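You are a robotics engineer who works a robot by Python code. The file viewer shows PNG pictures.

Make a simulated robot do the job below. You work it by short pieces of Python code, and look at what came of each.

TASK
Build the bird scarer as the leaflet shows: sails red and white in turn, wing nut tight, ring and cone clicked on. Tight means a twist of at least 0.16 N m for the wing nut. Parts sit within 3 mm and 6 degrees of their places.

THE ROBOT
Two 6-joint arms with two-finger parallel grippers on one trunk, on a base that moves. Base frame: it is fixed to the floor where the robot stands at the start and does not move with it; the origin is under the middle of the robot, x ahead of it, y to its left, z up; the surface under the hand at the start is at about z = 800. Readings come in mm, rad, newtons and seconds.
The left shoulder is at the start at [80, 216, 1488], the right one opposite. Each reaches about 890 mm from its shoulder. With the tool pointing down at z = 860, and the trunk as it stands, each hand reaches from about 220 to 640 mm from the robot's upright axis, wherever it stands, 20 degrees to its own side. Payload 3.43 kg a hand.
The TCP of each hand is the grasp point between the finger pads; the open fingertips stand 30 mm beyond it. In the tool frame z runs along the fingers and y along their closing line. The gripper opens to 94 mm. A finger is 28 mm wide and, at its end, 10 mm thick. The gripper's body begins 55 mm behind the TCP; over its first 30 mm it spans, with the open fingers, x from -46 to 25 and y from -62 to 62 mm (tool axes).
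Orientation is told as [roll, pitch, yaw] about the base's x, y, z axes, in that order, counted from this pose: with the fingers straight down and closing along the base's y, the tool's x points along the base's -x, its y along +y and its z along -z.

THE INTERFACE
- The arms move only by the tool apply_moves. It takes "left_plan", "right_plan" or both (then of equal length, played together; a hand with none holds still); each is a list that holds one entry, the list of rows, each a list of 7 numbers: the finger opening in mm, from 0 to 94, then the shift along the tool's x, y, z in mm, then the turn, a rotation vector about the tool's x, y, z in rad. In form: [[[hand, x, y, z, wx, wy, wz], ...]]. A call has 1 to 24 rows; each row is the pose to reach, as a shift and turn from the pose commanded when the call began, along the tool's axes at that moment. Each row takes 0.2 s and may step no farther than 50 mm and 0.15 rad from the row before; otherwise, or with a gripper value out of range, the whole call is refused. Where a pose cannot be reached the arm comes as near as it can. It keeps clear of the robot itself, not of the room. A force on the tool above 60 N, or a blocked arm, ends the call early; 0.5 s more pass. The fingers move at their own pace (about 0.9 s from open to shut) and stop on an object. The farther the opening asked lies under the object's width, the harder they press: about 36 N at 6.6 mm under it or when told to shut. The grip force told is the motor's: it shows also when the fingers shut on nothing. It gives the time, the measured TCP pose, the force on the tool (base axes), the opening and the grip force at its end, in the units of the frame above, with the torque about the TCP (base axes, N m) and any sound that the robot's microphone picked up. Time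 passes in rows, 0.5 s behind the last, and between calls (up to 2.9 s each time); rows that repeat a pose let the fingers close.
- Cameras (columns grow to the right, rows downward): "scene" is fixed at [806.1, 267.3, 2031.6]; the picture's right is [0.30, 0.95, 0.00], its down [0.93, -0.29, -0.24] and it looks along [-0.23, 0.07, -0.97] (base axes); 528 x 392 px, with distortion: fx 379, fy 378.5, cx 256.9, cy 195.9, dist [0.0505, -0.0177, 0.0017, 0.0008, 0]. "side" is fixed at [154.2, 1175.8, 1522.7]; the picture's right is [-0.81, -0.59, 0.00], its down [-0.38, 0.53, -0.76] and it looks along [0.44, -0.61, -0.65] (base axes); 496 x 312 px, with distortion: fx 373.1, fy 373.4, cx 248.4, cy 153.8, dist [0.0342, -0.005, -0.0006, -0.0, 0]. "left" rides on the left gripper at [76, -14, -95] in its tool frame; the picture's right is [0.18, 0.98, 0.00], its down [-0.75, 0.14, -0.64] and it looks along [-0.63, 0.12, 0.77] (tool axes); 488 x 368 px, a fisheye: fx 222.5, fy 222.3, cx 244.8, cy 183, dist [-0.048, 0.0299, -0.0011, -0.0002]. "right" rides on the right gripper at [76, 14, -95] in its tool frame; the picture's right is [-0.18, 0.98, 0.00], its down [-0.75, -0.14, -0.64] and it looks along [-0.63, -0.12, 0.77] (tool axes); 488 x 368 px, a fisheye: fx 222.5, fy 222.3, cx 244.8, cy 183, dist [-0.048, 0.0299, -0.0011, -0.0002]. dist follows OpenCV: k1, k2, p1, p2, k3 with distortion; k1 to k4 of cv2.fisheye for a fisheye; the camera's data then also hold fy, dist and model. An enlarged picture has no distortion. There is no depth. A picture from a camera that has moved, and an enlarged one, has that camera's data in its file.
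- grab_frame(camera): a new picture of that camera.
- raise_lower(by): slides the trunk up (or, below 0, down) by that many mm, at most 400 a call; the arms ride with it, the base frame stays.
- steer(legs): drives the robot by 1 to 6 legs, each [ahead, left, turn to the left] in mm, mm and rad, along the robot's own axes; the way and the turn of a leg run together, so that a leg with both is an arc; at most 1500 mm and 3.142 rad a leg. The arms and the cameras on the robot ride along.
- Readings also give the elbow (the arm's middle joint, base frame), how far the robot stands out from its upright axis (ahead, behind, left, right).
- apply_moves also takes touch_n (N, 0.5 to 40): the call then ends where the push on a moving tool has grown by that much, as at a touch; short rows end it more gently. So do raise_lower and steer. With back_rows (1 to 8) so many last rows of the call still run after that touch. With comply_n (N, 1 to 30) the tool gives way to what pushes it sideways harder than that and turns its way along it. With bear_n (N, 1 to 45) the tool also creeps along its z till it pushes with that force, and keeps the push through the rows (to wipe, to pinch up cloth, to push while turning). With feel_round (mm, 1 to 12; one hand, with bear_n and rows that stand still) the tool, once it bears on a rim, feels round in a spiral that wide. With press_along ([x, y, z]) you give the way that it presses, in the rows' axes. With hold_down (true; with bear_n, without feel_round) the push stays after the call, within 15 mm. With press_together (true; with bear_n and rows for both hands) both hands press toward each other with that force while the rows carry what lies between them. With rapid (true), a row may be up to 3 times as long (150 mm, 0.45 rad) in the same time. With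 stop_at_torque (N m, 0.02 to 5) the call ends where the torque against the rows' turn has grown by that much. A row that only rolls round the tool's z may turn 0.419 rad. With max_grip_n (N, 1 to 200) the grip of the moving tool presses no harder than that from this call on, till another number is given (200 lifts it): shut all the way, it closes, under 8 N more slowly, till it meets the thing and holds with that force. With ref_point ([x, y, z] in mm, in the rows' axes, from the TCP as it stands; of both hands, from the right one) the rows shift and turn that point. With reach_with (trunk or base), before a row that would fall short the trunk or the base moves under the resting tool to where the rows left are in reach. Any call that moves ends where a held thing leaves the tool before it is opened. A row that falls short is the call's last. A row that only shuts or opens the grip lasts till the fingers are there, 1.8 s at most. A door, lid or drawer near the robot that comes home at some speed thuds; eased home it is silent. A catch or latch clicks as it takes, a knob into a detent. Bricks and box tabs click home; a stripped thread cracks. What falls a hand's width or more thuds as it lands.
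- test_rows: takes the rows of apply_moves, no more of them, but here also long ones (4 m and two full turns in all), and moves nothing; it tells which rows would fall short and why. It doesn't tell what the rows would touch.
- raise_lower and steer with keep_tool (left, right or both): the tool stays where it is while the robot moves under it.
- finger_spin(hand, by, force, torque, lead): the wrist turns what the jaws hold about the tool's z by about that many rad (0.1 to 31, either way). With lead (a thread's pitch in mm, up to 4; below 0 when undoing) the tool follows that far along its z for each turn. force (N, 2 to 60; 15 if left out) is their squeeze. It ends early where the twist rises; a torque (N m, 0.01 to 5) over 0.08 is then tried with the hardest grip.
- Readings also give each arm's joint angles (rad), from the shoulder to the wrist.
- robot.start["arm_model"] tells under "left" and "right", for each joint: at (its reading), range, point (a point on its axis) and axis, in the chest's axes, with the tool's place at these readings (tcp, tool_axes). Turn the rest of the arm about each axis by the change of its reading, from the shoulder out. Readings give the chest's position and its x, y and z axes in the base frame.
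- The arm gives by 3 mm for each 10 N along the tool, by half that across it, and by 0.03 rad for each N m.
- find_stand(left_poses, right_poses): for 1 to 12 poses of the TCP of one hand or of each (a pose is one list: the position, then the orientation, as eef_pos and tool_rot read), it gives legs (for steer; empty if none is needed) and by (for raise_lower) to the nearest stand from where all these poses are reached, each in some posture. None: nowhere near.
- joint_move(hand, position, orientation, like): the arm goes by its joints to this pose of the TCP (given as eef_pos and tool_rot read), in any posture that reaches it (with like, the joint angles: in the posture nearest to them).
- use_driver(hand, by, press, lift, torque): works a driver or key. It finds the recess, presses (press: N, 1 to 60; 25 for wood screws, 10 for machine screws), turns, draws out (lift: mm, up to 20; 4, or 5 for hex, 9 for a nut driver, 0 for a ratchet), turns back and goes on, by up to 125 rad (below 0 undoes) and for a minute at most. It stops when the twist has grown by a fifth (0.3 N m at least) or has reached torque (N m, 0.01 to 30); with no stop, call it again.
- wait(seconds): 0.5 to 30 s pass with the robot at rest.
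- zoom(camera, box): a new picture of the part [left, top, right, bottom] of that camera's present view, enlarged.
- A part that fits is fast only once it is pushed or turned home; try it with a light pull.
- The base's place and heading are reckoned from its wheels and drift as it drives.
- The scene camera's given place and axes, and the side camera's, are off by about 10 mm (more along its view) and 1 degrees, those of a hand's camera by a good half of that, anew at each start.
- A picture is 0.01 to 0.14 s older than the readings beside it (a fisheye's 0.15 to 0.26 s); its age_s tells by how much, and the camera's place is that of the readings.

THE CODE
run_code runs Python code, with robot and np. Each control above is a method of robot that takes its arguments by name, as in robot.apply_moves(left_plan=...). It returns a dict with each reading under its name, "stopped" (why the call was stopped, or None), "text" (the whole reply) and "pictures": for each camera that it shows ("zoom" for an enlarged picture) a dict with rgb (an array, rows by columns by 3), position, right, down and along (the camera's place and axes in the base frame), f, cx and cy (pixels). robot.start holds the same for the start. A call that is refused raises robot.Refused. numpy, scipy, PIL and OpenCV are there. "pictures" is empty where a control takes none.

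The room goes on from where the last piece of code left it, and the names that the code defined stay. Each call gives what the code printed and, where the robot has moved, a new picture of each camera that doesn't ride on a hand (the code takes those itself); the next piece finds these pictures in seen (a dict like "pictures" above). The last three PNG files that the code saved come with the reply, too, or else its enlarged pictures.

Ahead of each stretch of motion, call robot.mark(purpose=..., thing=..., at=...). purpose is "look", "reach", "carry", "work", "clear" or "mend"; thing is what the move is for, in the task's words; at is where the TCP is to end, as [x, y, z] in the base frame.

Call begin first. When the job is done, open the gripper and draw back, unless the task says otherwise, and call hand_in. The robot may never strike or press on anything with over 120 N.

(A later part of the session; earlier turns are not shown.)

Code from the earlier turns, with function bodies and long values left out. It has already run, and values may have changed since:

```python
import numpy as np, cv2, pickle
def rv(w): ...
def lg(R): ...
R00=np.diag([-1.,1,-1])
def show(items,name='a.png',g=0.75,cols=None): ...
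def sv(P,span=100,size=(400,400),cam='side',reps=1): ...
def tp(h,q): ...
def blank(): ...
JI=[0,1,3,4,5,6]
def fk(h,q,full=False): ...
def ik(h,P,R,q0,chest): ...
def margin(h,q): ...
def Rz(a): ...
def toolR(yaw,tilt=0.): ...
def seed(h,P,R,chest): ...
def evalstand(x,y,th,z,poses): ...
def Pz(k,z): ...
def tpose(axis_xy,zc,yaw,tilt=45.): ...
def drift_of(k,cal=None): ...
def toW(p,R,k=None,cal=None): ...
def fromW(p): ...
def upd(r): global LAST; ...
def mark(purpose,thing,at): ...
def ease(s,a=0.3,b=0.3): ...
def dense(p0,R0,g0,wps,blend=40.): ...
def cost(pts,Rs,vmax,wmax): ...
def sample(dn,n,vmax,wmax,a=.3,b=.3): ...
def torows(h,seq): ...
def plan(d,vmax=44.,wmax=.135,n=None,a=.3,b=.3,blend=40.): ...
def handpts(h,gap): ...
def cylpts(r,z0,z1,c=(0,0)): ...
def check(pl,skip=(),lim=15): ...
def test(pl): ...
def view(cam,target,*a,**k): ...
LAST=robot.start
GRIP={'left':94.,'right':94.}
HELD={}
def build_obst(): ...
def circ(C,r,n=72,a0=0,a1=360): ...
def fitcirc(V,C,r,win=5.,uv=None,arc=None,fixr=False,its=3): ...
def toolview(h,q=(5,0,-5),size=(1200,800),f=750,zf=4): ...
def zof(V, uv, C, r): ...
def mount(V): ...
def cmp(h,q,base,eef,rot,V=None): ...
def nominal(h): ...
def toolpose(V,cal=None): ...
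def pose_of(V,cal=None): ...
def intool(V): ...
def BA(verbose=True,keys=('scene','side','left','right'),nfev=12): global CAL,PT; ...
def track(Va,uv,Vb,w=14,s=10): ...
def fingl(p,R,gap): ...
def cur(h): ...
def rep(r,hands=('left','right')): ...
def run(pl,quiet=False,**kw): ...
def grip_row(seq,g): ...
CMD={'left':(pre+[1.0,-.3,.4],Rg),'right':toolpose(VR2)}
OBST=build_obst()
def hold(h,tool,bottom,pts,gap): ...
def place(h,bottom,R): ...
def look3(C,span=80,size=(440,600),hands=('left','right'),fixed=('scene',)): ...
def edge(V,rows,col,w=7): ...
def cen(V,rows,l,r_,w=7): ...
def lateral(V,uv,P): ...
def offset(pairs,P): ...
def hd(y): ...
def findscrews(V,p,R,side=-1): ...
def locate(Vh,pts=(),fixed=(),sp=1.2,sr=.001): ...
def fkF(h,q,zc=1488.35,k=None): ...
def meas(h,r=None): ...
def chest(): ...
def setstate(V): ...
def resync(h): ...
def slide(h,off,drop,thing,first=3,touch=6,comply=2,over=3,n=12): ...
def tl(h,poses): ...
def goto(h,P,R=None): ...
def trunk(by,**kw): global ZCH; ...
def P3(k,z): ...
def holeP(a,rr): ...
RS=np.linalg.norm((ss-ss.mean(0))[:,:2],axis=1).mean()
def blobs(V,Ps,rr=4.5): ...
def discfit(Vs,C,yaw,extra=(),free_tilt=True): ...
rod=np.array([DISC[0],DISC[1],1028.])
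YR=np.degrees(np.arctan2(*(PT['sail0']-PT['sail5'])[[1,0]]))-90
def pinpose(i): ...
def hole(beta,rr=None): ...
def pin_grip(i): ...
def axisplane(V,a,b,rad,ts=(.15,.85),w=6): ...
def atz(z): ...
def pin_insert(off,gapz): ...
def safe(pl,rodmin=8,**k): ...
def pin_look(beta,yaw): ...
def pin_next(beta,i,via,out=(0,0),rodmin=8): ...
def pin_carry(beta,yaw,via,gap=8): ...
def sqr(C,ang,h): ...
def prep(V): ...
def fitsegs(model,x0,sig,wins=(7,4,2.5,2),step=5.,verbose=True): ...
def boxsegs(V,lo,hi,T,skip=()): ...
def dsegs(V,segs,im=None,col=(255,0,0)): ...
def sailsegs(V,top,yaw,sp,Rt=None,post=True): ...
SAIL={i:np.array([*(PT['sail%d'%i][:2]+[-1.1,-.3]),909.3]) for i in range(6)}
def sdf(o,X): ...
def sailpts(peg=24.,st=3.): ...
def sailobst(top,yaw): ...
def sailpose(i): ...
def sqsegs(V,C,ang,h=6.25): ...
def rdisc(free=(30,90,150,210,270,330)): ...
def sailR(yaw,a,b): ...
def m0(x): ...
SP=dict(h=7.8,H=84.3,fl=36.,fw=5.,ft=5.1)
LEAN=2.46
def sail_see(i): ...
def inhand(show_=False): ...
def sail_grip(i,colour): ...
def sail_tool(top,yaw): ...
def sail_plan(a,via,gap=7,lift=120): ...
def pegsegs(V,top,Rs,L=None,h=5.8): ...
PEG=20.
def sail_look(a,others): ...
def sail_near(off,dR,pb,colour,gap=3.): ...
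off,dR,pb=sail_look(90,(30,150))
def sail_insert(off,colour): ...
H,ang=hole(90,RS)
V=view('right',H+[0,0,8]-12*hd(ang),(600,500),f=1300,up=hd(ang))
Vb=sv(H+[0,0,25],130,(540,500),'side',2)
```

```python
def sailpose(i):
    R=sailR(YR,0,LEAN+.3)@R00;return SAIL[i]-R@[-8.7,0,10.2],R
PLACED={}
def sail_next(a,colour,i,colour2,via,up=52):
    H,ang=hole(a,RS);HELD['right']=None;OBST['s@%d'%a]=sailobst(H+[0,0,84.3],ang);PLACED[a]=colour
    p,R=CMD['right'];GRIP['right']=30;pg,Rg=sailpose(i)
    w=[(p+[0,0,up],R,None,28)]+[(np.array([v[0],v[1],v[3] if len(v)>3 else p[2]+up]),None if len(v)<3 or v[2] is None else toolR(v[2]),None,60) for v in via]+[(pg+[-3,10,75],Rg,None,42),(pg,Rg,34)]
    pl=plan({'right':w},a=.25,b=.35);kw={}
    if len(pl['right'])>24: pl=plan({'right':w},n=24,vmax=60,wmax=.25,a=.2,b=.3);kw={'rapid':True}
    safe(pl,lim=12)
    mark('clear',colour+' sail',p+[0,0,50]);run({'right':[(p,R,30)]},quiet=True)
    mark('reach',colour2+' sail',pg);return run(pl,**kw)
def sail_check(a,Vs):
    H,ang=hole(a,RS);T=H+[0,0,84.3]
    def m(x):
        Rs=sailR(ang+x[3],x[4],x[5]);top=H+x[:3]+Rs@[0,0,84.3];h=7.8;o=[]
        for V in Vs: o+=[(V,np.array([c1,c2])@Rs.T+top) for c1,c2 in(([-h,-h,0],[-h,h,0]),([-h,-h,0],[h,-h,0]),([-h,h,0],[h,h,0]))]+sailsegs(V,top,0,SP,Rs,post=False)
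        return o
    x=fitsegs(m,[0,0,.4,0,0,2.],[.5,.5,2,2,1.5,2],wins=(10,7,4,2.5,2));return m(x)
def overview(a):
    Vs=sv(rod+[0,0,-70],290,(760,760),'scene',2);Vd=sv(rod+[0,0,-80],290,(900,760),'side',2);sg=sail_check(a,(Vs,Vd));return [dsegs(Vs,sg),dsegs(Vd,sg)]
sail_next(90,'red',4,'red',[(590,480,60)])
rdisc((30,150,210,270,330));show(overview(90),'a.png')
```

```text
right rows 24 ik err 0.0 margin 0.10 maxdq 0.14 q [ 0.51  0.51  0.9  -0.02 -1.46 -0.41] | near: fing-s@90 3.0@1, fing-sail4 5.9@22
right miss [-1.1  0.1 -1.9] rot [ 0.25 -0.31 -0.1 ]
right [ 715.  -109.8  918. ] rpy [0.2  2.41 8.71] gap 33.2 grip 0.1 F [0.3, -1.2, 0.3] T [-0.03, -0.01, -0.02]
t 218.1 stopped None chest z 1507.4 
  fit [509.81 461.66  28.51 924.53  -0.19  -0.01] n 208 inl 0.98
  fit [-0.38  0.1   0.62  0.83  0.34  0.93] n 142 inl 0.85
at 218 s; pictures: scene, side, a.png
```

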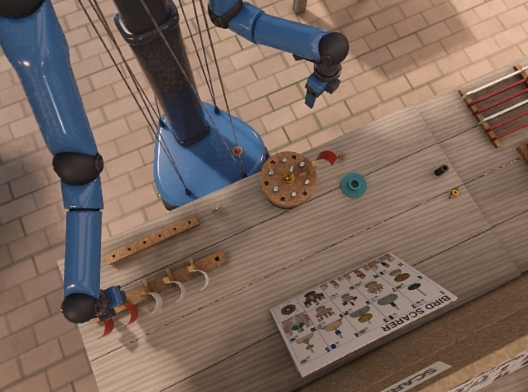

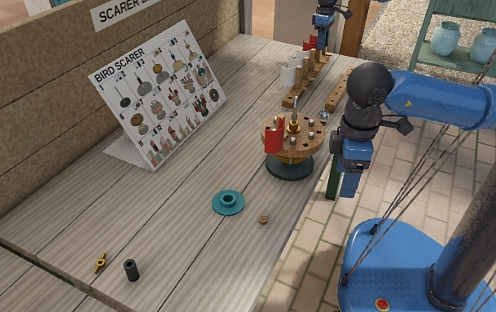

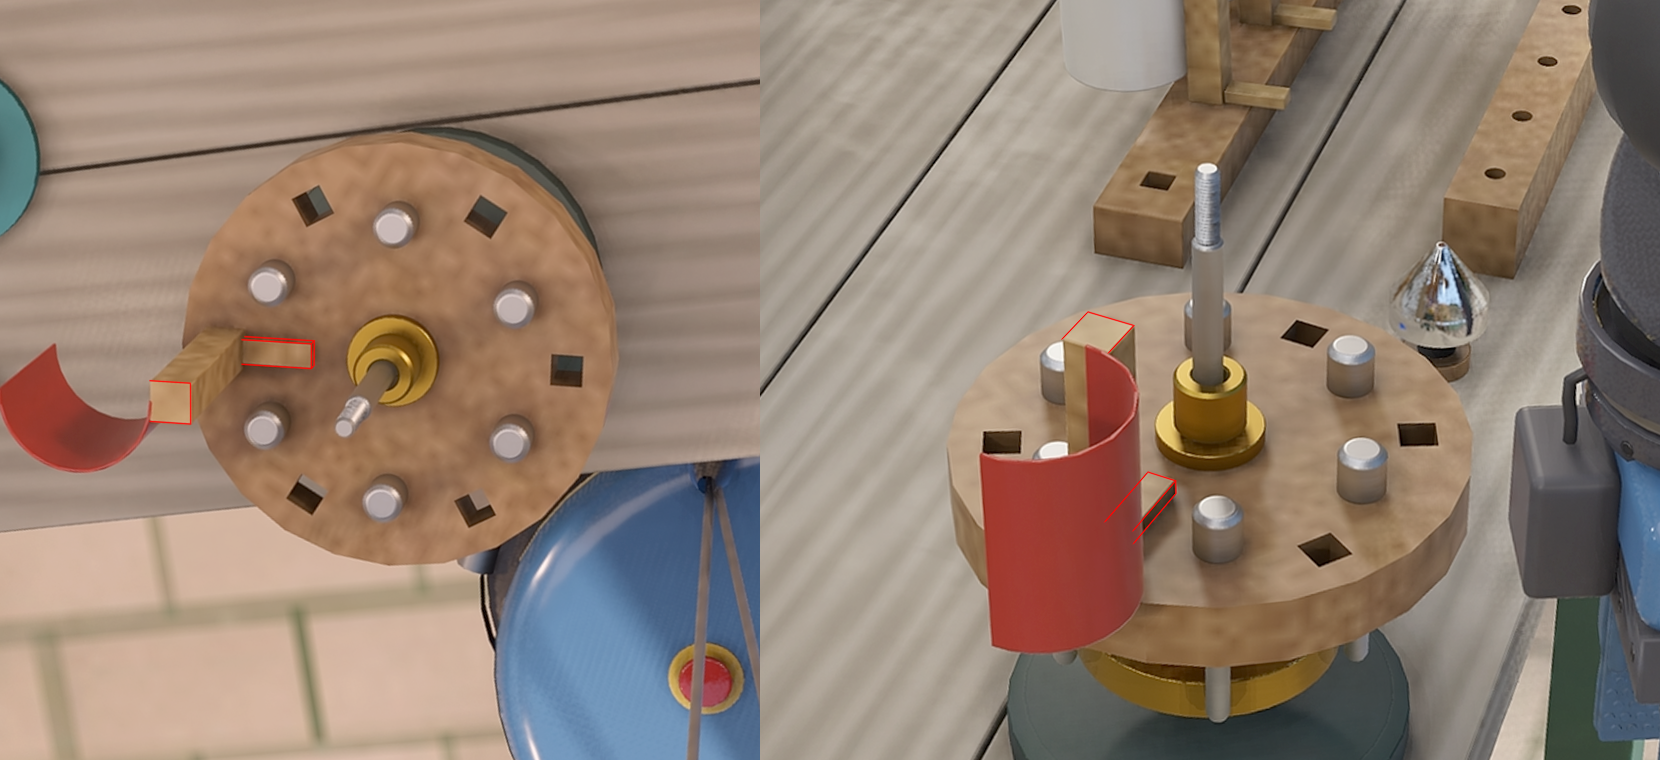

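```python
def sail_plan(a,via,gap=9,lift=125):
    H,ang=hole(a,RS);ph,Rh=sail_tool(H+[0,0,84.3+PEG+gap],ang);pc,Rc=CMD['right']
    w=[(pc+[0,0,lift],Rc,None,70)]
    for v in via:
        P_,R_=sail_tool([v[0],v[1],H[2]+84.3+PEG+v[3]],v[2]);w.append((P_,R_,None,v[4] if len(v)>4 else 60))
    w+=[(ph+[0,0,16],Rh,None,12),(ph,Rh,None)]
    pl=plan({'right':w},a=.25,b=.35);kw={}
    if len(pl['right'])>24: pl=plan({'right':w},n=24,vmax=55,wmax=.22,a=.15,b=.3);kw={'rapid':True}
    return pl,kw,ph
im=sail_grip(4,'red');print(HELD['right']['top'],np.degrees(lg(R00@HELD['right']['R'])))
pl,kw,ph=sail_plan(210,[(620,130,85,16),(480,330,180,18)]);print(kw);safe(pl)
mark('carry','red sail',ph);r=run(pl,**kw)
im=inhand();off,dR,pb=sail_look(210,(150,270))
```

```text
fit [ 2.37  0.64 -0.91  0.62  0.07  0.  ] n 200 inl 0.90
post from hand [-12.11   0.03   9.14]
right [ 719.6 -109.3  918.8] rpy [-0.    2.25  8.67] gap 15.0 grip 28.9 F [0.5, -0.2, 1.3] T [-0.06, -0.15, 0.0]
t 219.0 stopped None chest z 1507.4 
  fit [ 0.85  0.12 -0.15 -0.38 -0.02  0.15] n 118 inl 0.97
[-8.29  0.12 10.28] [-0.38  0.2   0.15]
{'rapid': True}
right rows 24 ik err 9.2 margin 0.00 maxdq 0.18 q [-0.8   0.35  1.56 -0.   -1.92 -2.58] | near: held-table 7.3@0, held-srack -12.4@0, held-p@240 12.6@21, held-disc 8.9@23
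Traceback (most recent call last):
  File "code82", line 12, in <module>
    pl,kw,ph=sail_plan(210,[(620,130,85,16),(480,330,180,18)]);print(kw);safe(pl)
                                                                         ~~~~^^^^
  File "code66", line 8, in safe
    if 'every' not in t: raise RuntimeError(t)
                         ^^^^^^^^^^^^^^^^^^^^^
RuntimeError: right hand would fall short: row 11, 12, 13, 14, 15, 16, 17, 18, 20, 21, 22, 23, 24 (row 11: joint 5 at its end (1 is at the shoulder); short by 8.0 mm and 0.052 rad; another posture of the arm reaches the last pose; with reach_with the robot looks for a place from which the rows are in reach)
at 219 s; pictures: scene, side, 1203_zoom.png, 1204_zoom.png, 1205_zoom.png
```

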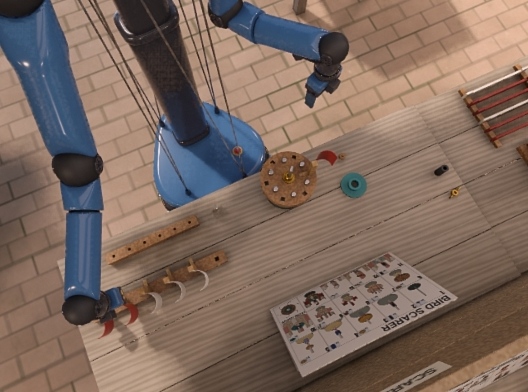

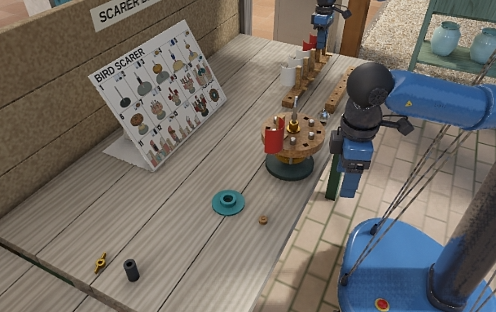

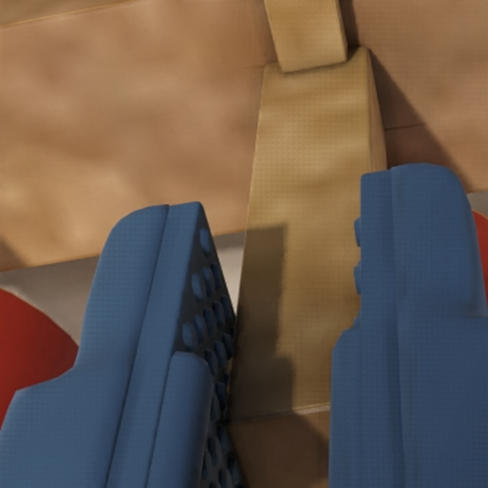

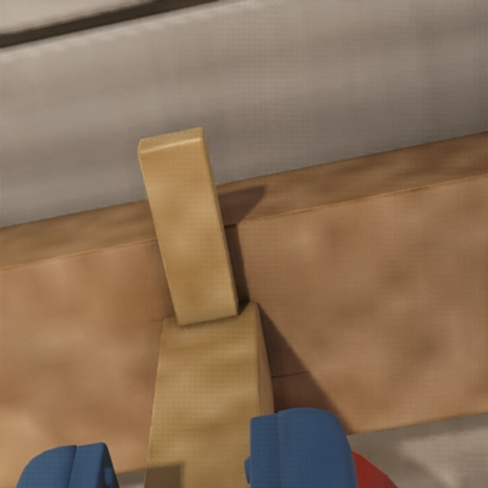

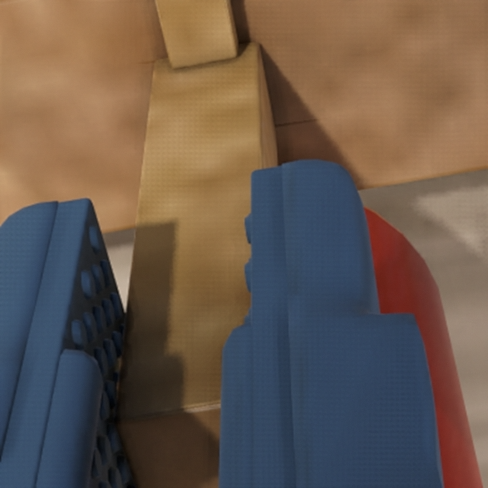

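```python
for a,g in((210,25),(210,15),(210,9),(210,-20),(270,15),(150,15)):
    H,ang=hole(a,RS);ph,Rh=sail_tool(H+[0,0,84.3+PEG+g],ang)
    mid=[sail_tool([680,100,1025],50),sail_tool([580,300,1025],130 if a!=270 else -40)]
    q,e=seed('right',ph,Rh,chest());print(a,g,ph.round(),q[JI],end=' ');tl('right',mid+[(ph,Rh)])
pl,kw,ph=sail_plan(210,[(660,130,85,-4),(505,335,175,6)],lift=118);print(kw)
try: safe(pl)
except Exception as e: print(e)
q=np.array(LAST['right_joint angles'])
for i,(P_,R_,g) in enumerate(pl['right']):
    q,e=ik('right',P_,R_,q,chest());print(i+1,P_.round(),q[5].round(2),end='; ')
blank()
```

```text
210 25 [ 457.  433. 1064.] [-0.8   0.37  1.6  -0.   -1.97 -2.58] right right hand would fall short: row 3 (row 3: joint 6 at its end (1 is at the shoulder); short by 27.0 mm and 0.646 rad; another posture of the arm reaches the last pose; with reach_with the robot looks for a place from which the rows are in reach)
210 15 [ 457.  433. 1054.] [-0.8   0.36  1.58 -0.   -1.94 -2.58] right right hand would fall short: row 3 (row 3: joint 6 at its end (1 is at the shoulder); short by 27.0 mm and 0.646 rad; another posture of the arm reaches the last pose; with reach_with the robot looks for a place from which the rows are in reach)
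210 9 [ 457.  433. 1048.] [-0.8   0.35  1.56 -0.   -1.92 -2.58] right right hand would fall short: row 3 (row 3: joint 6 at its end (1 is at the shoulder); short by 27.0 mm and 0.646 rad; another posture of the arm reaches the last pose; with reach_with the robot looks for a place from which the rows are in reach)
210 -20 [ 457.  433. 1019.] [-0.8   0.34  1.49 -0.   -1.84 -2.58] right right hand would fall short: row 3 (row 3: joint 6 at its end (1 is at the shoulder); short by 27.0 mm and 0.646 rad; another posture of the arm reaches the last pose; with reach_with the robot looks for a place from which the rows are in reach)
270 15 [ 508.  402. 1054.] [-0.67  0.36  1.58 -0.01 -1.93  2.53] right every row is in reach
150 15 [ 459.  493. 1054.] [-0.85  0.51  1.33  0.   -1.85 -1.48] right every row is in reach
{'rapid': True}
right rows 24 ik err 0.0 margin 0.03 maxdq 0.16 q [-0.8   0.35  1.56 -0.   -1.92 -2.58] | near: held-table 7.3@0, held-srack -12.4@0, held-sail3 11.1@4, held-sail2 11.4@7, held-sail1 14.1@8, held-disc 8.9@23, held-p@240 5.0@20
right hand would fall short: row 20, 21, 22, 23, 24 (row 20: joint 6 at its end (1 is at the shoulder); short by 5.0 mm and 0.803 rad; another posture of the arm reaches the last pose; with reach_with the robot looks for a place from which the rows are in reach)
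1 [ 719. -109.  930.] -1.49; 2 [ 719. -109.  955.] -1.59; 3 [ 719. -106.  995.] -1.72; 4 [ 712.  -81. 1029.] -1.85; 5 [ 704.  -48. 1037.] -1.89; 6 [ 695.  -14. 1037.] -1.91; 7 [ 686.   20. 1036.] -1.91; 8 [ 677.   54. 1036.] -1.92; 9 [ 667.   87. 1036.] -1.92; 10 [ 655.  120. 1036.] -1.93; 11 [ 639.  150. 1037.] -1.94; 12 [ 620.  178. 1038.] -1.95; 13 [ 601.  206. 1039.] -1.96; 14 [ 582.  234. 1040.] -1.97; 15 [ 563.  262. 1042.] -1.97; 16 [ 544.  290. 1043.] -1.97; 17 [ 525.  318. 1045.] -1.98; 18 [ 507.  347. 1049.] -1.98; 19 [ 491.  374. 1053.] -1.98; 20 [ 478.  397. 1057.] -1.98; 21 [ 468.  415. 1061.] -1.97; 22 [ 460.  428. 1062.] -1.97; 23 [ 457.  433. 1054.] -1.94; 24 [ 457.  433. 1048.] -1.92;
at 219 s; pictures: scene, side, z.png
```

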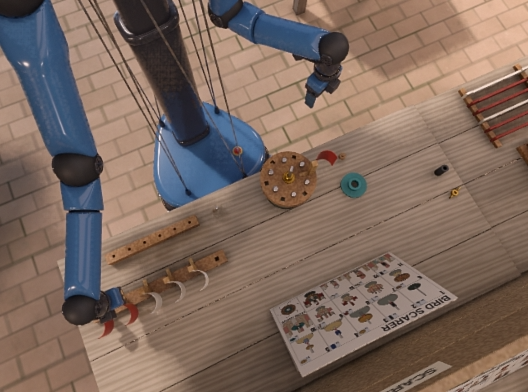

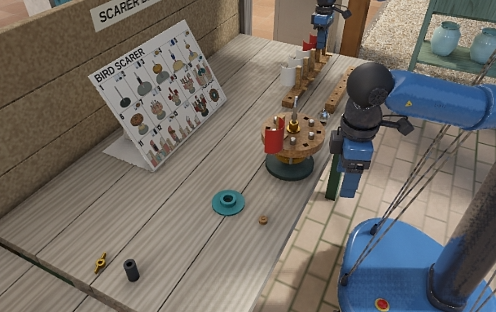

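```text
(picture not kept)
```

```python
def torows(h,seq):
    p0,R0=cur(h);prev=np.zeros(3);out=[]
    for p,R,g in seq:
        w=lg(R0.T@R);n=np.linalg.norm(w)
        if n>1e-6:
            w2=w*(1-2*np.pi/n)
            if np.linalg.norm(w2-prev)<np.linalg.norm(w-prev): w=w2
        prev=w;out.append([float(np.clip(g,0,94))]+[float(v) for v in R0.T@(p-p0)]+[float(v) for v in w])
    return out
pl,kw,ph=sail_plan(210,[(660,130,85,-4),(490,350,180,6)],lift=118);safe(pl)
mark('carry','red sail',ph);r=run(pl,**kw)
im=inhand();off,dR,pb=sail_look(210,(150,270))
```

```text
right rows 24 ik err 0.0 margin 0.03 maxdq 0.16 q [-0.8   0.35  1.56 -0.   -1.92 -2.58] | near: held-table 7.2@0, held-srack -12.4@0, held-sail3 11.1@4, held-sail2 11.4@7, held-sail1 14.2@8, held-disc 8.9@23, held-p@240 6.2@20
right miss [-2.3 -1.6 -1. ] rot [ 0.06 -0.41  0.07]
right [ 455.   431.7 1047.2] rpy [   0.52    0.2  -151.57] gap 14.9 grip 28.9 F [-0.4, -0.2, -0.9] T [0.0, -0.05, 0.01]
t 224.2 stopped None chest z 1507.4 
  fit [-0.49  0.18  1.48  0.23 -0.07 -0.26] n 118 inl 0.87
  fit [-0.38 -1.08 -1.21  0.05] n 125 inl 0.99
peg-hole [-0.5  -0.73 10.68] radial 0.79 tang 0.40 tilt [ 0.37  0.32 -0.24]
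at 224 s; pictures: scene, side, a.png
```

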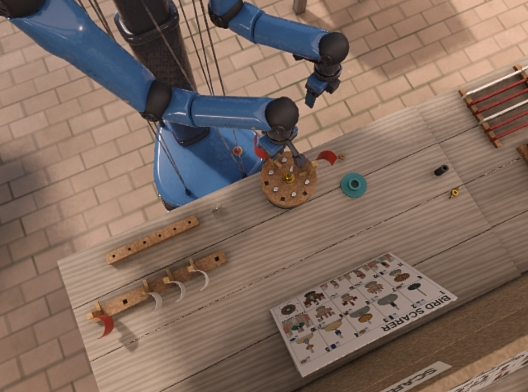

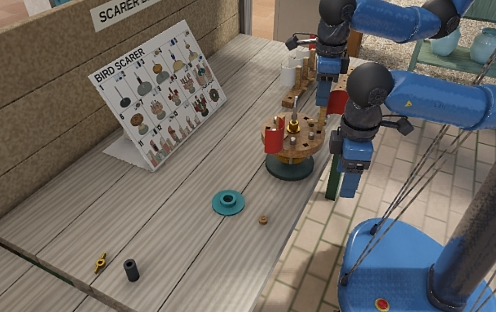

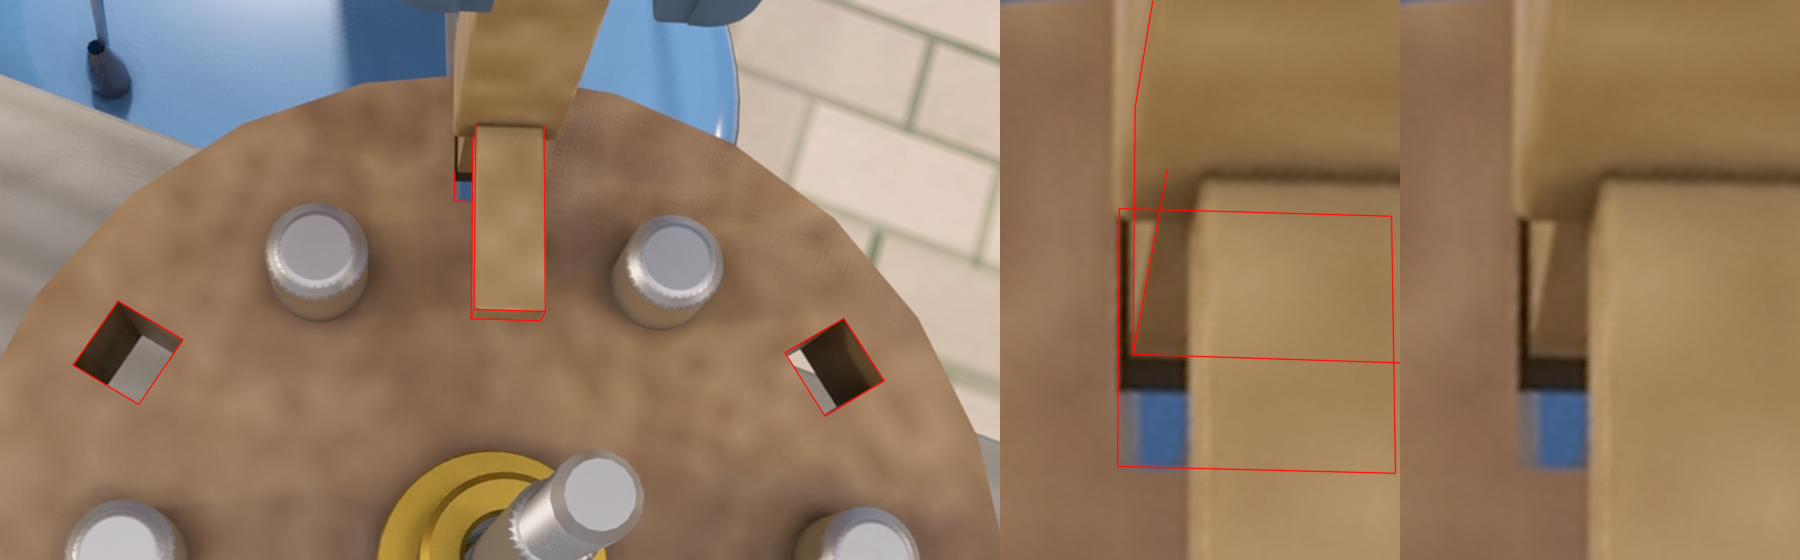

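```python
H,ang=hole(210,RS);Hh=HELD['right'];p,R=meas('right');top=p+R@Hh['top'];Rs=R@Hh['R']
Vb=sv(H+[0,0,20],60,(600,700),'side',4)
def m(x): return sailsegs(Vb,top+[*(x[0]*hd(ang))[:2],x[1]],0,SP,Rs,post=False)+[s for s in pegsegs(Vb,top+[*(x[0]*hd(ang))[:2],x[1]],Rs,x[2],x[3])]
x=fitsegs(m,[0,-1,20,5.8],[1.5,2,3,.4],wins=(14,9,6,4,3))
pb2=top+[*(x[0]*hd(ang))[:2],x[1]]+Rs@[0,0,-84.3-x[2]];print('radial',(pb2-H)@hd(ang),'gap',pb2[2]-H[2])
show([dsegs(Vb,m(x)+sqsegs(Vb,H,ang)),Vb],'a.png')
```

```text
fit [-0.38 -0.58 21.37  6.  ] n 108 inl 0.71
radial 1.2606736568052894 gap 7.523621764623385
at 224 s; pictures: a.png
```

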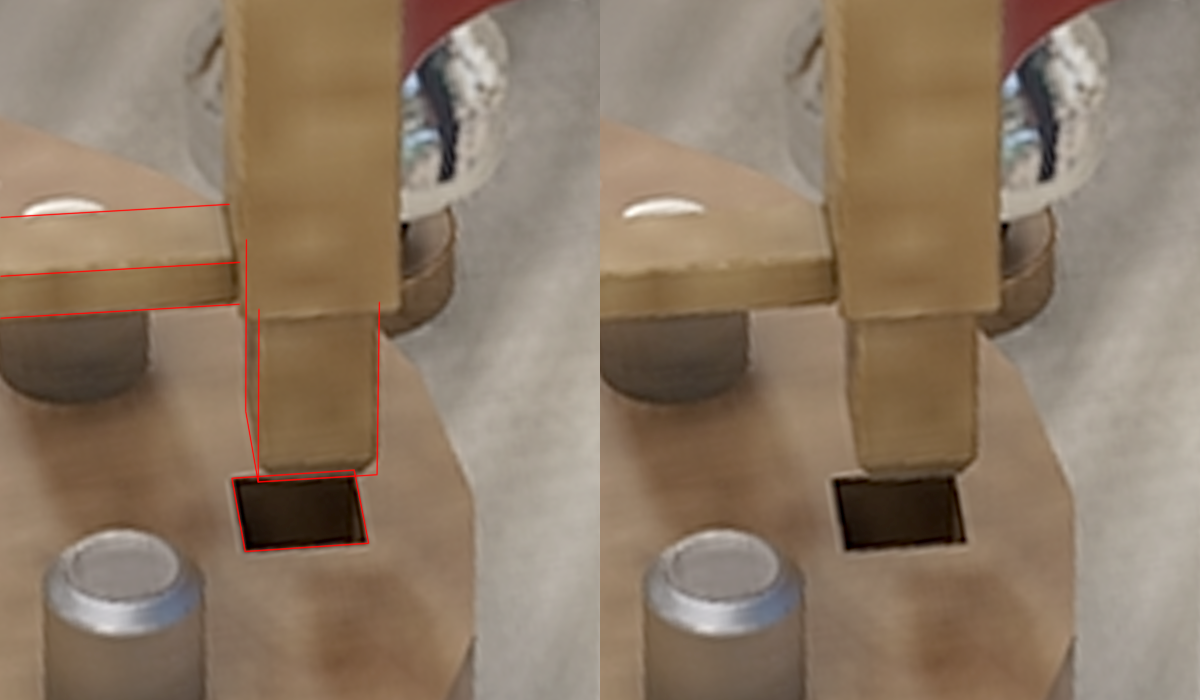

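```python
def sail_insert(off,dR,pb,colour,gap):
    pc,Rc=CMD['right'];p1=pb+dR@(pc-pb)-[off[0],off[1],0];R=dR@Rc;z0=meas('right')[0][2];drop=gap+PEG
    seq=[(p1-[0,0,z],R,0) for z in(1.5,gap-3,gap+2,gap+10,drop+3)]
    mark('carry',colour+' sail',p1-[0,0,drop]);r=run({'right':seq},touch_n=4);d=z0-meas('right')[0][2];print('down %.1f of %.1f'%(d,drop));return d>drop-3
ok=sail_insert(.85*hd(ang)+.4*hd(ang+90),dR,pb,'red',9.)
blank()
if ok:
    sail_next(210,'red',5,'red',[(490,345,185,1050),(650,120,85,1030)],up=42)
    rdisc((30,150,270,330));ims=overview(210)
    im=sail_grip(5,'red');print(HELD['right']['top'],np.degrees(lg(R00@HELD['right']['R'])))
    pl,kw,ph=sail_plan(330,[(660,130,-10,-2),(605,370,-28,14)],lift=120);print(kw);safe(pl)
    mark('carry','red sail',ph);r=run(pl,**kw)
    im=inhand();off,dR,pb=sail_look(330,(30,270))
```

```text
right miss [-0.9  0.3  3. ] rot [ 0.11 -0.37 -0.15]
right [ 457.8  434.  1019.1] rpy [   0.09   -0.14 -151.55] gap 14.9 grip 28.4 F [-0.1, -0.9, 1.2] T [-0.03, 0.05, -0.01]
t 226.4 stopped stopped in row 5 (right hand): the force on the tool changed by as much as was asked; the commanded pose now lies on the row's line, as far along as the tool got chest z 1507.4 
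down 28.1 of 29.0
right rows 24 ik err 0.0 margin 0.02 maxdq 0.15 q [ 0.64  0.69  0.59 -0.03 -1.32 -0.53] | near: fing-s@210 5.5@1, fing-sail5 6.0@23
right miss [-1.8 -0.6  0.4] rot [ 0.06 -0.29  0.24]
right [ 725.9 -184.6  920.3] rpy [0.01 2.47 9.05] gap 32.8 grip 0.1 F [-0.4, 0.7, 0.6] T [-0.01, 0.01, -0.01]
t 232.4 stopped None chest z 1507.4 
  fit [509.72 461.59  28.51 924.49  -0.14  -0.08] n 168 inl 0.97
  fit [-0.34 -0.32  1.07 -0.21 -0.1   1.55] n 152 inl 0.86
  fit [ 1.14  0.32  0.85  0.61 -0.12  0.16] n 200 inl 0.87
post from hand [-11.63   0.45   9.67]
right [ 729.3 -184.4  920.1] rpy [-0.01  2.54  8.98] gap 15.2 grip 24.4 F [-0.9, 0.1, -0.1] T [0.02, -0.01, 0.01]
t 233.6 stopped None chest z 1507.4 
  fit [ 1.66  0.03 -1.98  0.22  0.2  -0.02] n 117 inl 0.93
[-9.9   0.03 11.57] [ 0.22  0.28 -0.02]
{}
right rows 23 ik err 0.0 margin 0.07 maxdq 0.19 q [-0.63  0.51  1.31 -0.01 -1.83  1.43] | near: held-table 4.9@0, held-srack -12.5@0, held-sail3 13.1@7, held-sail2 13.3@9, held-disc 9.0@22
right miss [-2.2 -1.9  0.9] rot [ 0.21 -0.13  0.22]
right [ 557.   429.4 1050.4] rpy [  0.02  -0.28 -31.24] gap 15.2 grip 24.4 F [0.2, 0.1, -0.4] T [-0.01, 0.02, 0.0]
t 238.5 stopped None chest z 1507.4 
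  fit [ 0.15 -0.    0.18  0.    0.15 -0.42] n 117 inl 0.85
  fit [ 0.65  0.88 -2.7   0.04] n 125 inl 1.00
peg-hole [-2.7  -2.24 12.83] radial -1.14 tang -3.32 tilt [ 0.25  0.16 -0.23]
at 239 s; pictures: scene, side, z.png, a.png
```

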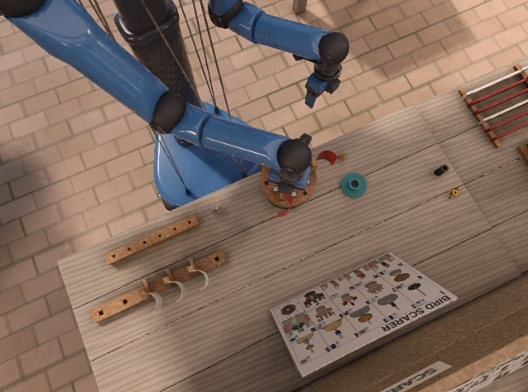

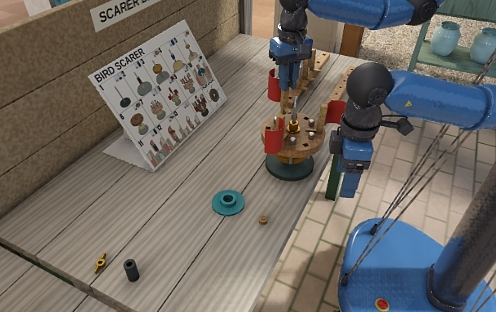

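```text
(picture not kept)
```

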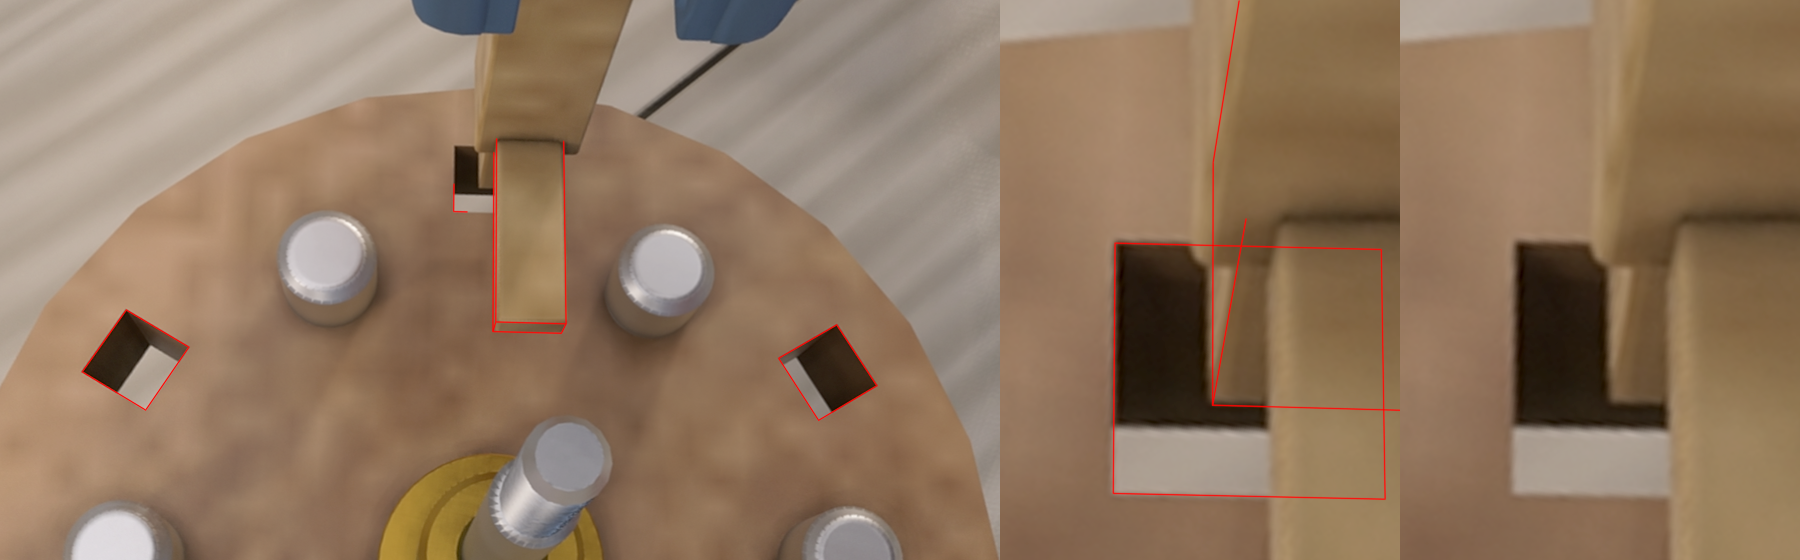

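```python
def sail_finish(a,others,colour,off,dR,pb):
    H,ang=hole(a,RS);o=off+.45*hd(ang)
    if np.hypot(*o[:2])>1.6:
        lag=(meas('right')[0]-CMD['right'][0])*[1,1,0]
        sail_near(o-.25*lag,dR,pb,colour,gap=6.);off,dR,pb=sail_look(a,others);o=off+.45*hd(ang)
        if np.hypot(*o[:2])>2.2: print('still off');return False
    lag=(meas('right')[0]-CMD['right'][0])*[1,1,0]
    return sail_insert(o-.2*lag,dR,pb,colour,max(3.5,off[2]-1.7))
ok=sail_finish(330,(30,270),'red',off,dR,pb)
```

```text
right miss [-0.9 -1.3 -0. ] rot [-0.01 -0.21 -0.09]
right [ 560.1  432.6 1042.6] rpy [ -0.37  -0.62 -31.32] gap 15.2 grip 24.8 F [-0.1, -1.2, -0.3] T [-0.01, 0.05, 0.0]
t 239.5 stopped None chest z 1507.4 
  fit [ 0.12 -0.16 -0.74 -0.05] n 125 inl 0.98
peg-hole [1.04 0.92 3.11] radial 0.40 tang 1.33 tilt [-0.14 -0.19 -0.23]
right miss [-0.2 -0.2  4.8] rot [ 0.1  -0.43 -0.26]
right [ 559.3  432.3 1021. ] rpy [ -0.02  -0.57 -31.26] gap 15.2 grip 25.0 F [0.4, 0.0, -0.2] T [-0.04, 0.01, 0.04]
t 241.7 stopped stopped in row 5 (right hand): the force on the tool changed by as much as was asked; the commanded pose now lies on the row's line, as far along as the tool got chest z 1507.4 
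down 21.6 of 23.5
at 242 s; pictures: scene, side, a.png
```

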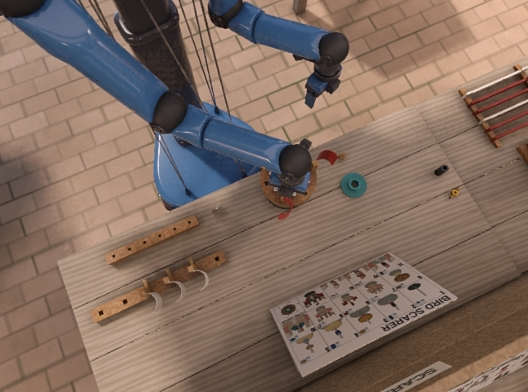

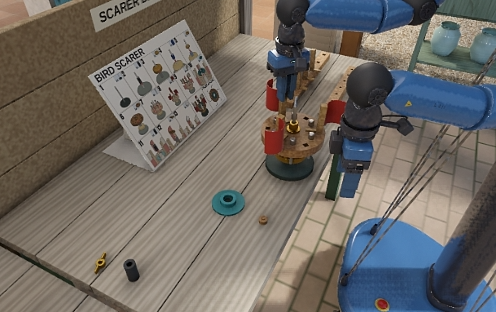

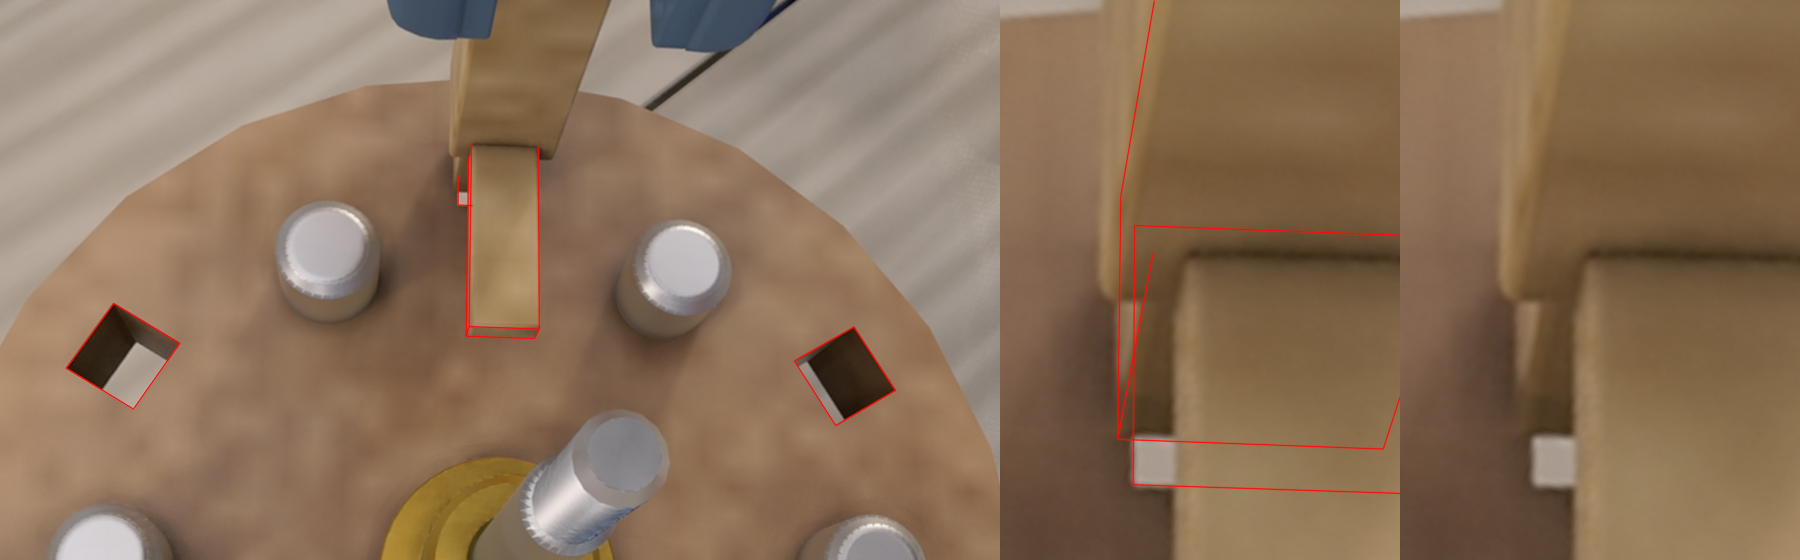

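```python
if ok:
    sail_next(330,'red',1,'white',[],up=48)
    rdisc((30,150,270));ims=overview(330)
    im=sail_grip(1,'white');print(HELD['right']['top'],np.degrees(lg(R00@HELD['right']['R'])))
    show(ims,'a.png')
    pl,kw,ph=sail_plan(150,[(560,215,60,-12,80),(365,335,100,-8,70),(345,440,125,0,45),(392,500,146,14,30)],lift=105);print(kw);safe(pl,lim=30)
```

```text
right rows 15 ik err 0.0 margin 0.11 maxdq 0.17 q [ 0.07  0.35  1.16  0.   -1.56  0.04] | near: fing-s@330 5.6@0, fing-sail1 6.0@14
right miss [-1.6 -1.   0.2] rot [ 0.12 -0.46  0.02]
right [679.9 111.2 920.1] rpy [0.05 2.29 8.83] gap 32.8 grip 0.0 F [0.2, -0.2, -1.2] T [0.01, 0.03, 0.0]
t 245.8 stopped None chest z 1507.4 
  fit [509.86 461.53  28.78 924.49  -0.08   0.02] n 126 inl 0.99
  fit [ 0.07 -0.89  0.57 -1.3  -1.24  1.85] n 140 inl 0.68
  fit [-3.87  0.23  4.79 -0.18 -1.08 -2.74] n 200 inl 0.79
post from hand [-6.35  1.59  5.78]
right [678.4 113.4 921.5] rpy [-0.2   2.23  8.83] gap 15.4 grip 18.2 F [0.9, -0.6, 1.0] T [-0.08, -0.02, -0.02]
t 246.8 stopped None chest z 1507.4 
  fit [ 0.23  2.13 -0.27 -1.85 -0.51  0.11] n 118 inl 0.89
[-7.81  2.13  7.42] [-1.86 -3.02  0.07]
{}
right rows 24 ik err 5.5 margin 0.00 maxdq 0.15 q [-0.87  0.53  1.27 -0.05 -1.84 -1.48] | near: held-table 11.8@0, held-srack -12.3@0, held-s@210 5.6@14, fing-s@210 11.0@17, held-p@180 18.1@23, held-disc 8.8@23, held-boss 17.8@23, held-p@120 16.5@23, held-rod 24.7@23
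Traceback (most recent call last):
  File "code88", line 7, in <module>
    pl,kw,ph=sail_plan(150,[(560,215,60,-12,80),(365,335,100,-8,70),(345,440,125,0,45),(392,500,146,14,30)],lift=105);print(kw);safe(pl,lim=30)
                                                                                                                                ~~~~^^^^^^^^^^^
  File "code66", line 8, in safe
    if 'every' not in t: raise RuntimeError(t)
                         ^^^^^^^^^^^^^^^^^^^^^
RuntimeError: right hand would fall short: row 16, 18, 19, 20 (row 16: joint 5 at its end (1 is at the shoulder); short by 11.0 mm and 0.052 rad; another posture of the arm reaches the last pose; with reach_with the robot looks for a place from which the rows are in reach)
at 247 s; pictures: scene, side, a.png
```

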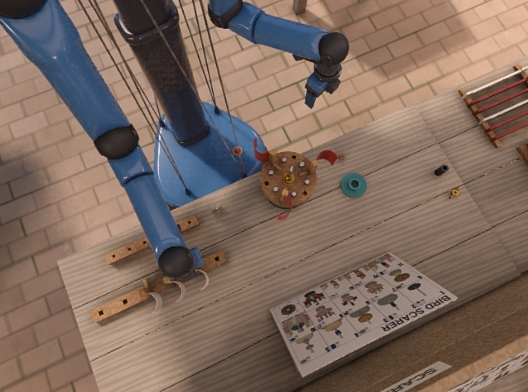

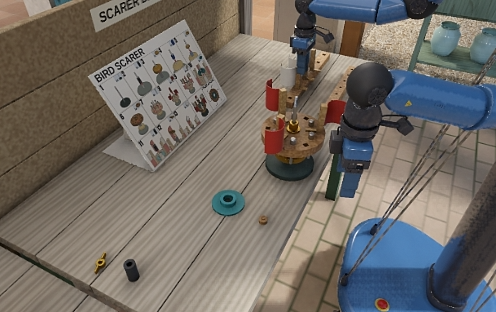

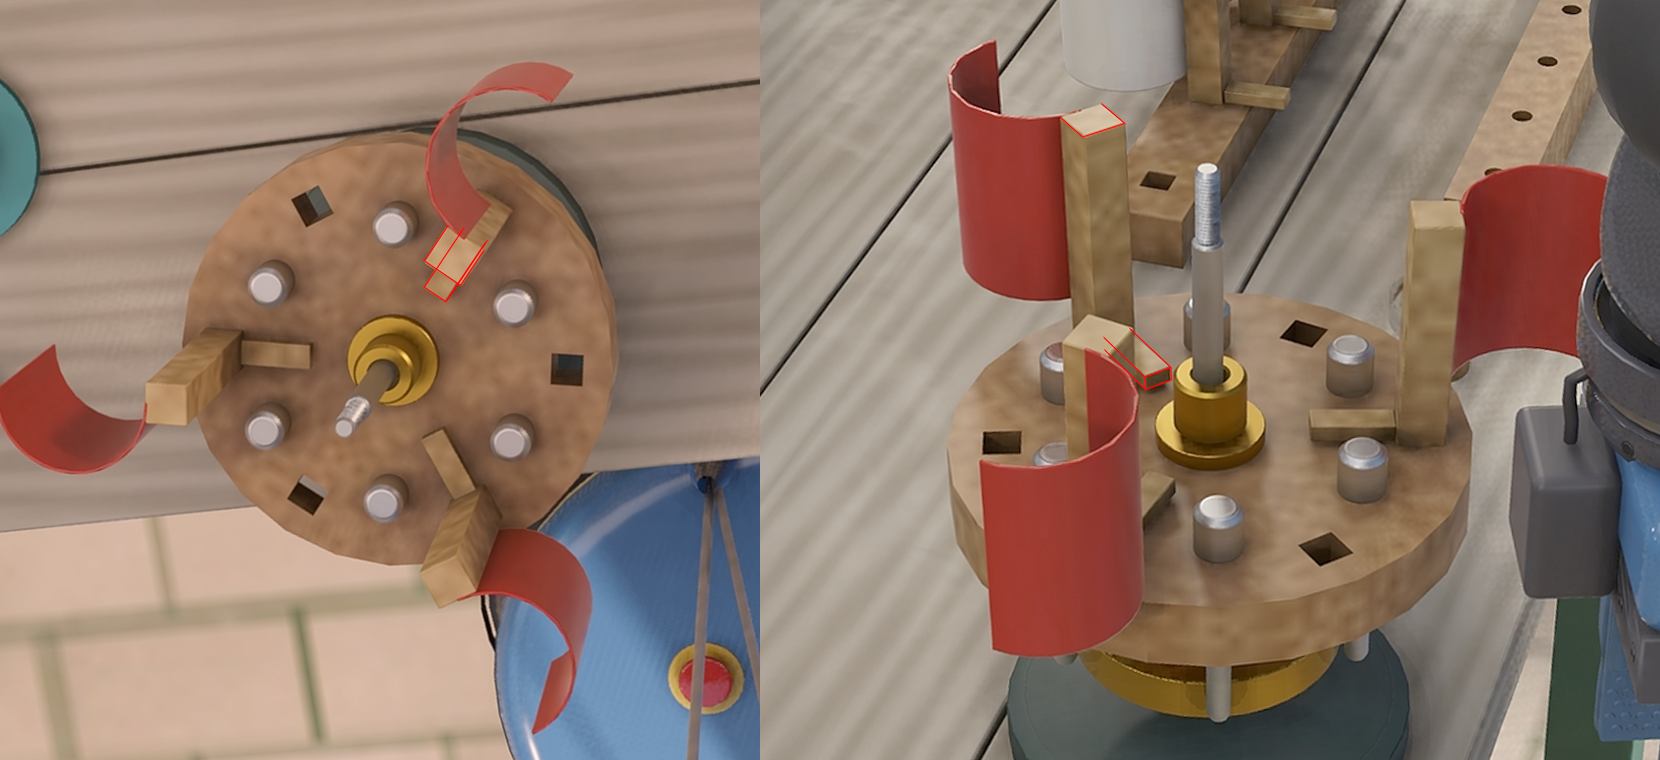

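```python
im0=im
p,R=meas('right');HELD['right']={'top':np.array([-10.6,0.,11.6]),'R':R00@rv([0,.004,0]),'gap':15.5};print(R.T@(SAIL[1]+[0,0,.3]-p))
im1=inhand();print(HELD['right']['top'],np.degrees(lg(R00@HELD['right']['R'])))
Hh=HELD['right'];Vb=sv(SAIL[1]+[0,0,-45],130,(500,640),'side',3)
show([im0,im1,dsegs(Vb,sailsegs(Vb,p+R@Hh['top'],0,SP,R@Hh['R']))],'a.png')
```

```text
[-11.53  -1.57  11.5 ]
  fit [-0.26  1.74  0.03 -1.86 -1.08 -0.04] n 117 inl 0.85
[-10.34   1.74  11.57] [-1.86 -0.85 -0.03]
at 247 s; pictures: a.png
```

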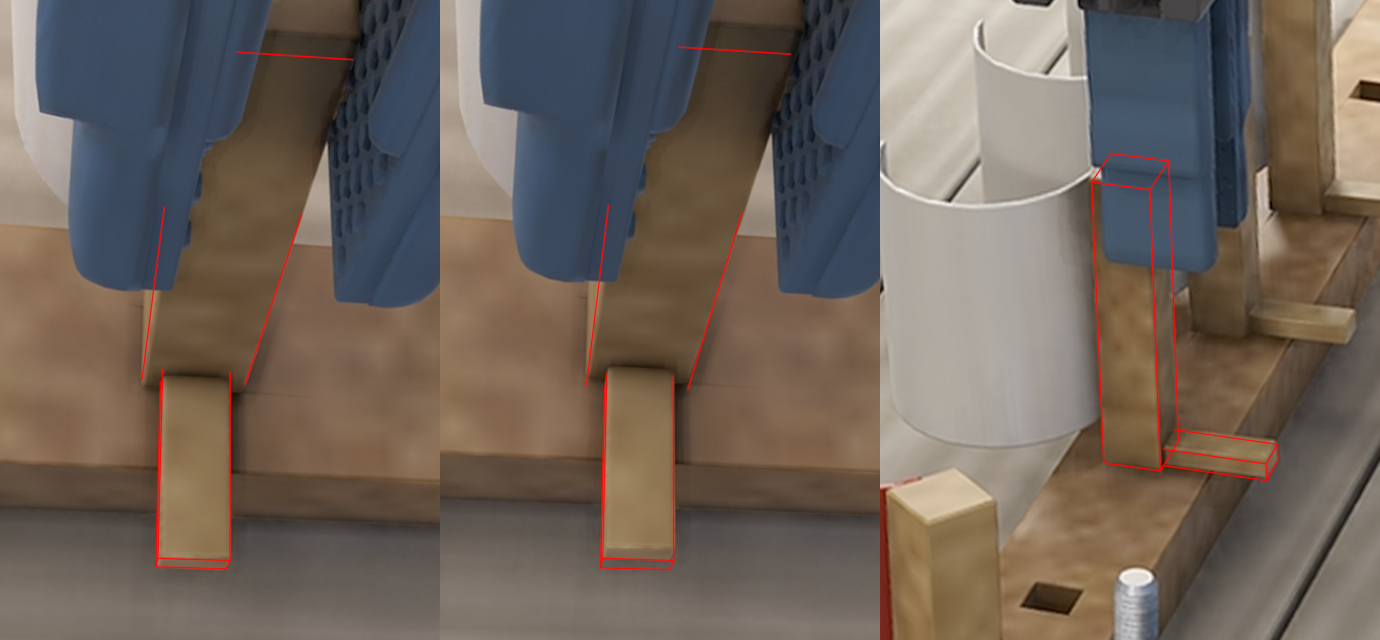

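```python
def inhand(wins=(8,5,3,2)):
    Hh=HELD['right'];p,R=meas('right')
    V=view('right',p+R@(Hh['top']+Hh['R']@[-12,0,-42]),(440,720),f=1300,up=-R[:,0]);Vt=intool(V);best=None
    def pose(x): return Hh['top']+Hh['R']@np.array([x[0],x[1],0]),Hh['R']@rv(np.radians(x[2:5]))
    def m(x):
        t,Rs=pose(x);h=SP['h']
        return sailsegs(Vt,t,0,SP,Rs,post=False)+[(Vt,np.array(s)@Rs.T+t) for s in([[-h,-h,-35],[-h,-h,-84.3]],[[-h,h,-62],[-h,h,-84.3]],[[-h,-h,0],[-h,3,0]],[[-h,-h,0],[-h,3,0]],[[-h,-h,-84.3],[-h,-5,-84.3]],[[-h,h,-84.3],[-h,5,-84.3]])]
    x=fitsegs(m,np.zeros(5),[1,.25,1.,1.,1.],wins=wins);im=dsegs(Vt,m(x));Hh['top'],Hh['R']=pose(x)
    Hh['pts']=sailpts(21.5,4)@Hh['R'].T+Hh['top'];print('in hand',Hh['top'],np.degrees(lg(R00@Hh['R'])));return im
HELD['right']={'top':np.array([-12.8,0.2,11.6]),'R':R00@rv([-.012,-.008,0]),'gap':15.5};im1=inhand()
show([im1],'a.png')
for via in ([(560,215,55,-16,80),(340,345,80,-30,70),(325,450,115,-22,45),(385,510,146,10,30)],[(560,215,55,-16,80),(345,340,90,-24,60),(330,455,120,-16,50),(400,515,146,10,30)]):
    pl,kw,ph=sail_plan(150,via,lift=105);print(kw)
    try: safe(pl,lim=32)
    except Exception as e: print(e)
```

```text
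fit [ 0.91  0.29 -0.39  1.13 -0.35] n 136 inl 0.86
in hand [-13.71   0.49  11.6 ] [-1.08  0.67 -0.36]
{'rapid': True}
right rows 24 ik err 0.0 margin 0.07 maxdq 0.20 q [-0.84  0.51  1.31  0.01 -1.84 -1.51] | near: held-table 4.1@0, held-srack -12.4@0, held-s@210 2.3@11, fing-s@210 30.4@15, held-lefthand 28.2@18, held-disc 7.3@23, held-p@180 18.1@23, held-p@120 16.5@23, held-boss 17.8@23, held-rod 24.7@23, fing-s@90 31.4@23, held-s@90 30.4@23
right hand would fall short: row 15, 16, 17, 18 (row 15: the arm would meet the robot's body; short by 31.0 mm and 0.175 rad; another posture of the arm reaches the last pose; with reach_with the robot looks for a place from which the rows are in reach)
{}
right rows 24 ik err 0.0 margin 0.06 maxdq 0.16 q [-0.84  0.51  1.31  0.01 -1.84 -1.51] | near: held-table 8.0@0, held-srack -12.3@0, held-s@210 5.3@13, fing-s@210 25.2@16, held-lefthand 29.4@20, held-disc 7.3@23, held-p@180 18.1@23, held-p@120 16.5@23, held-boss 17.8@23, held-rod 24.7@23, fing-s@90 31.4@23, held-s@90 30.4@23
right hand would fall short: row 17, 18, 19 (row 17: the arm would meet the robot's body; short by 23.0 mm and 0.105 rad; another posture of the arm reaches the last pose; with reach_with the robot looks for a place from which the rows are in reach)
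at 247 s; pictures: scene, side, a.png
```

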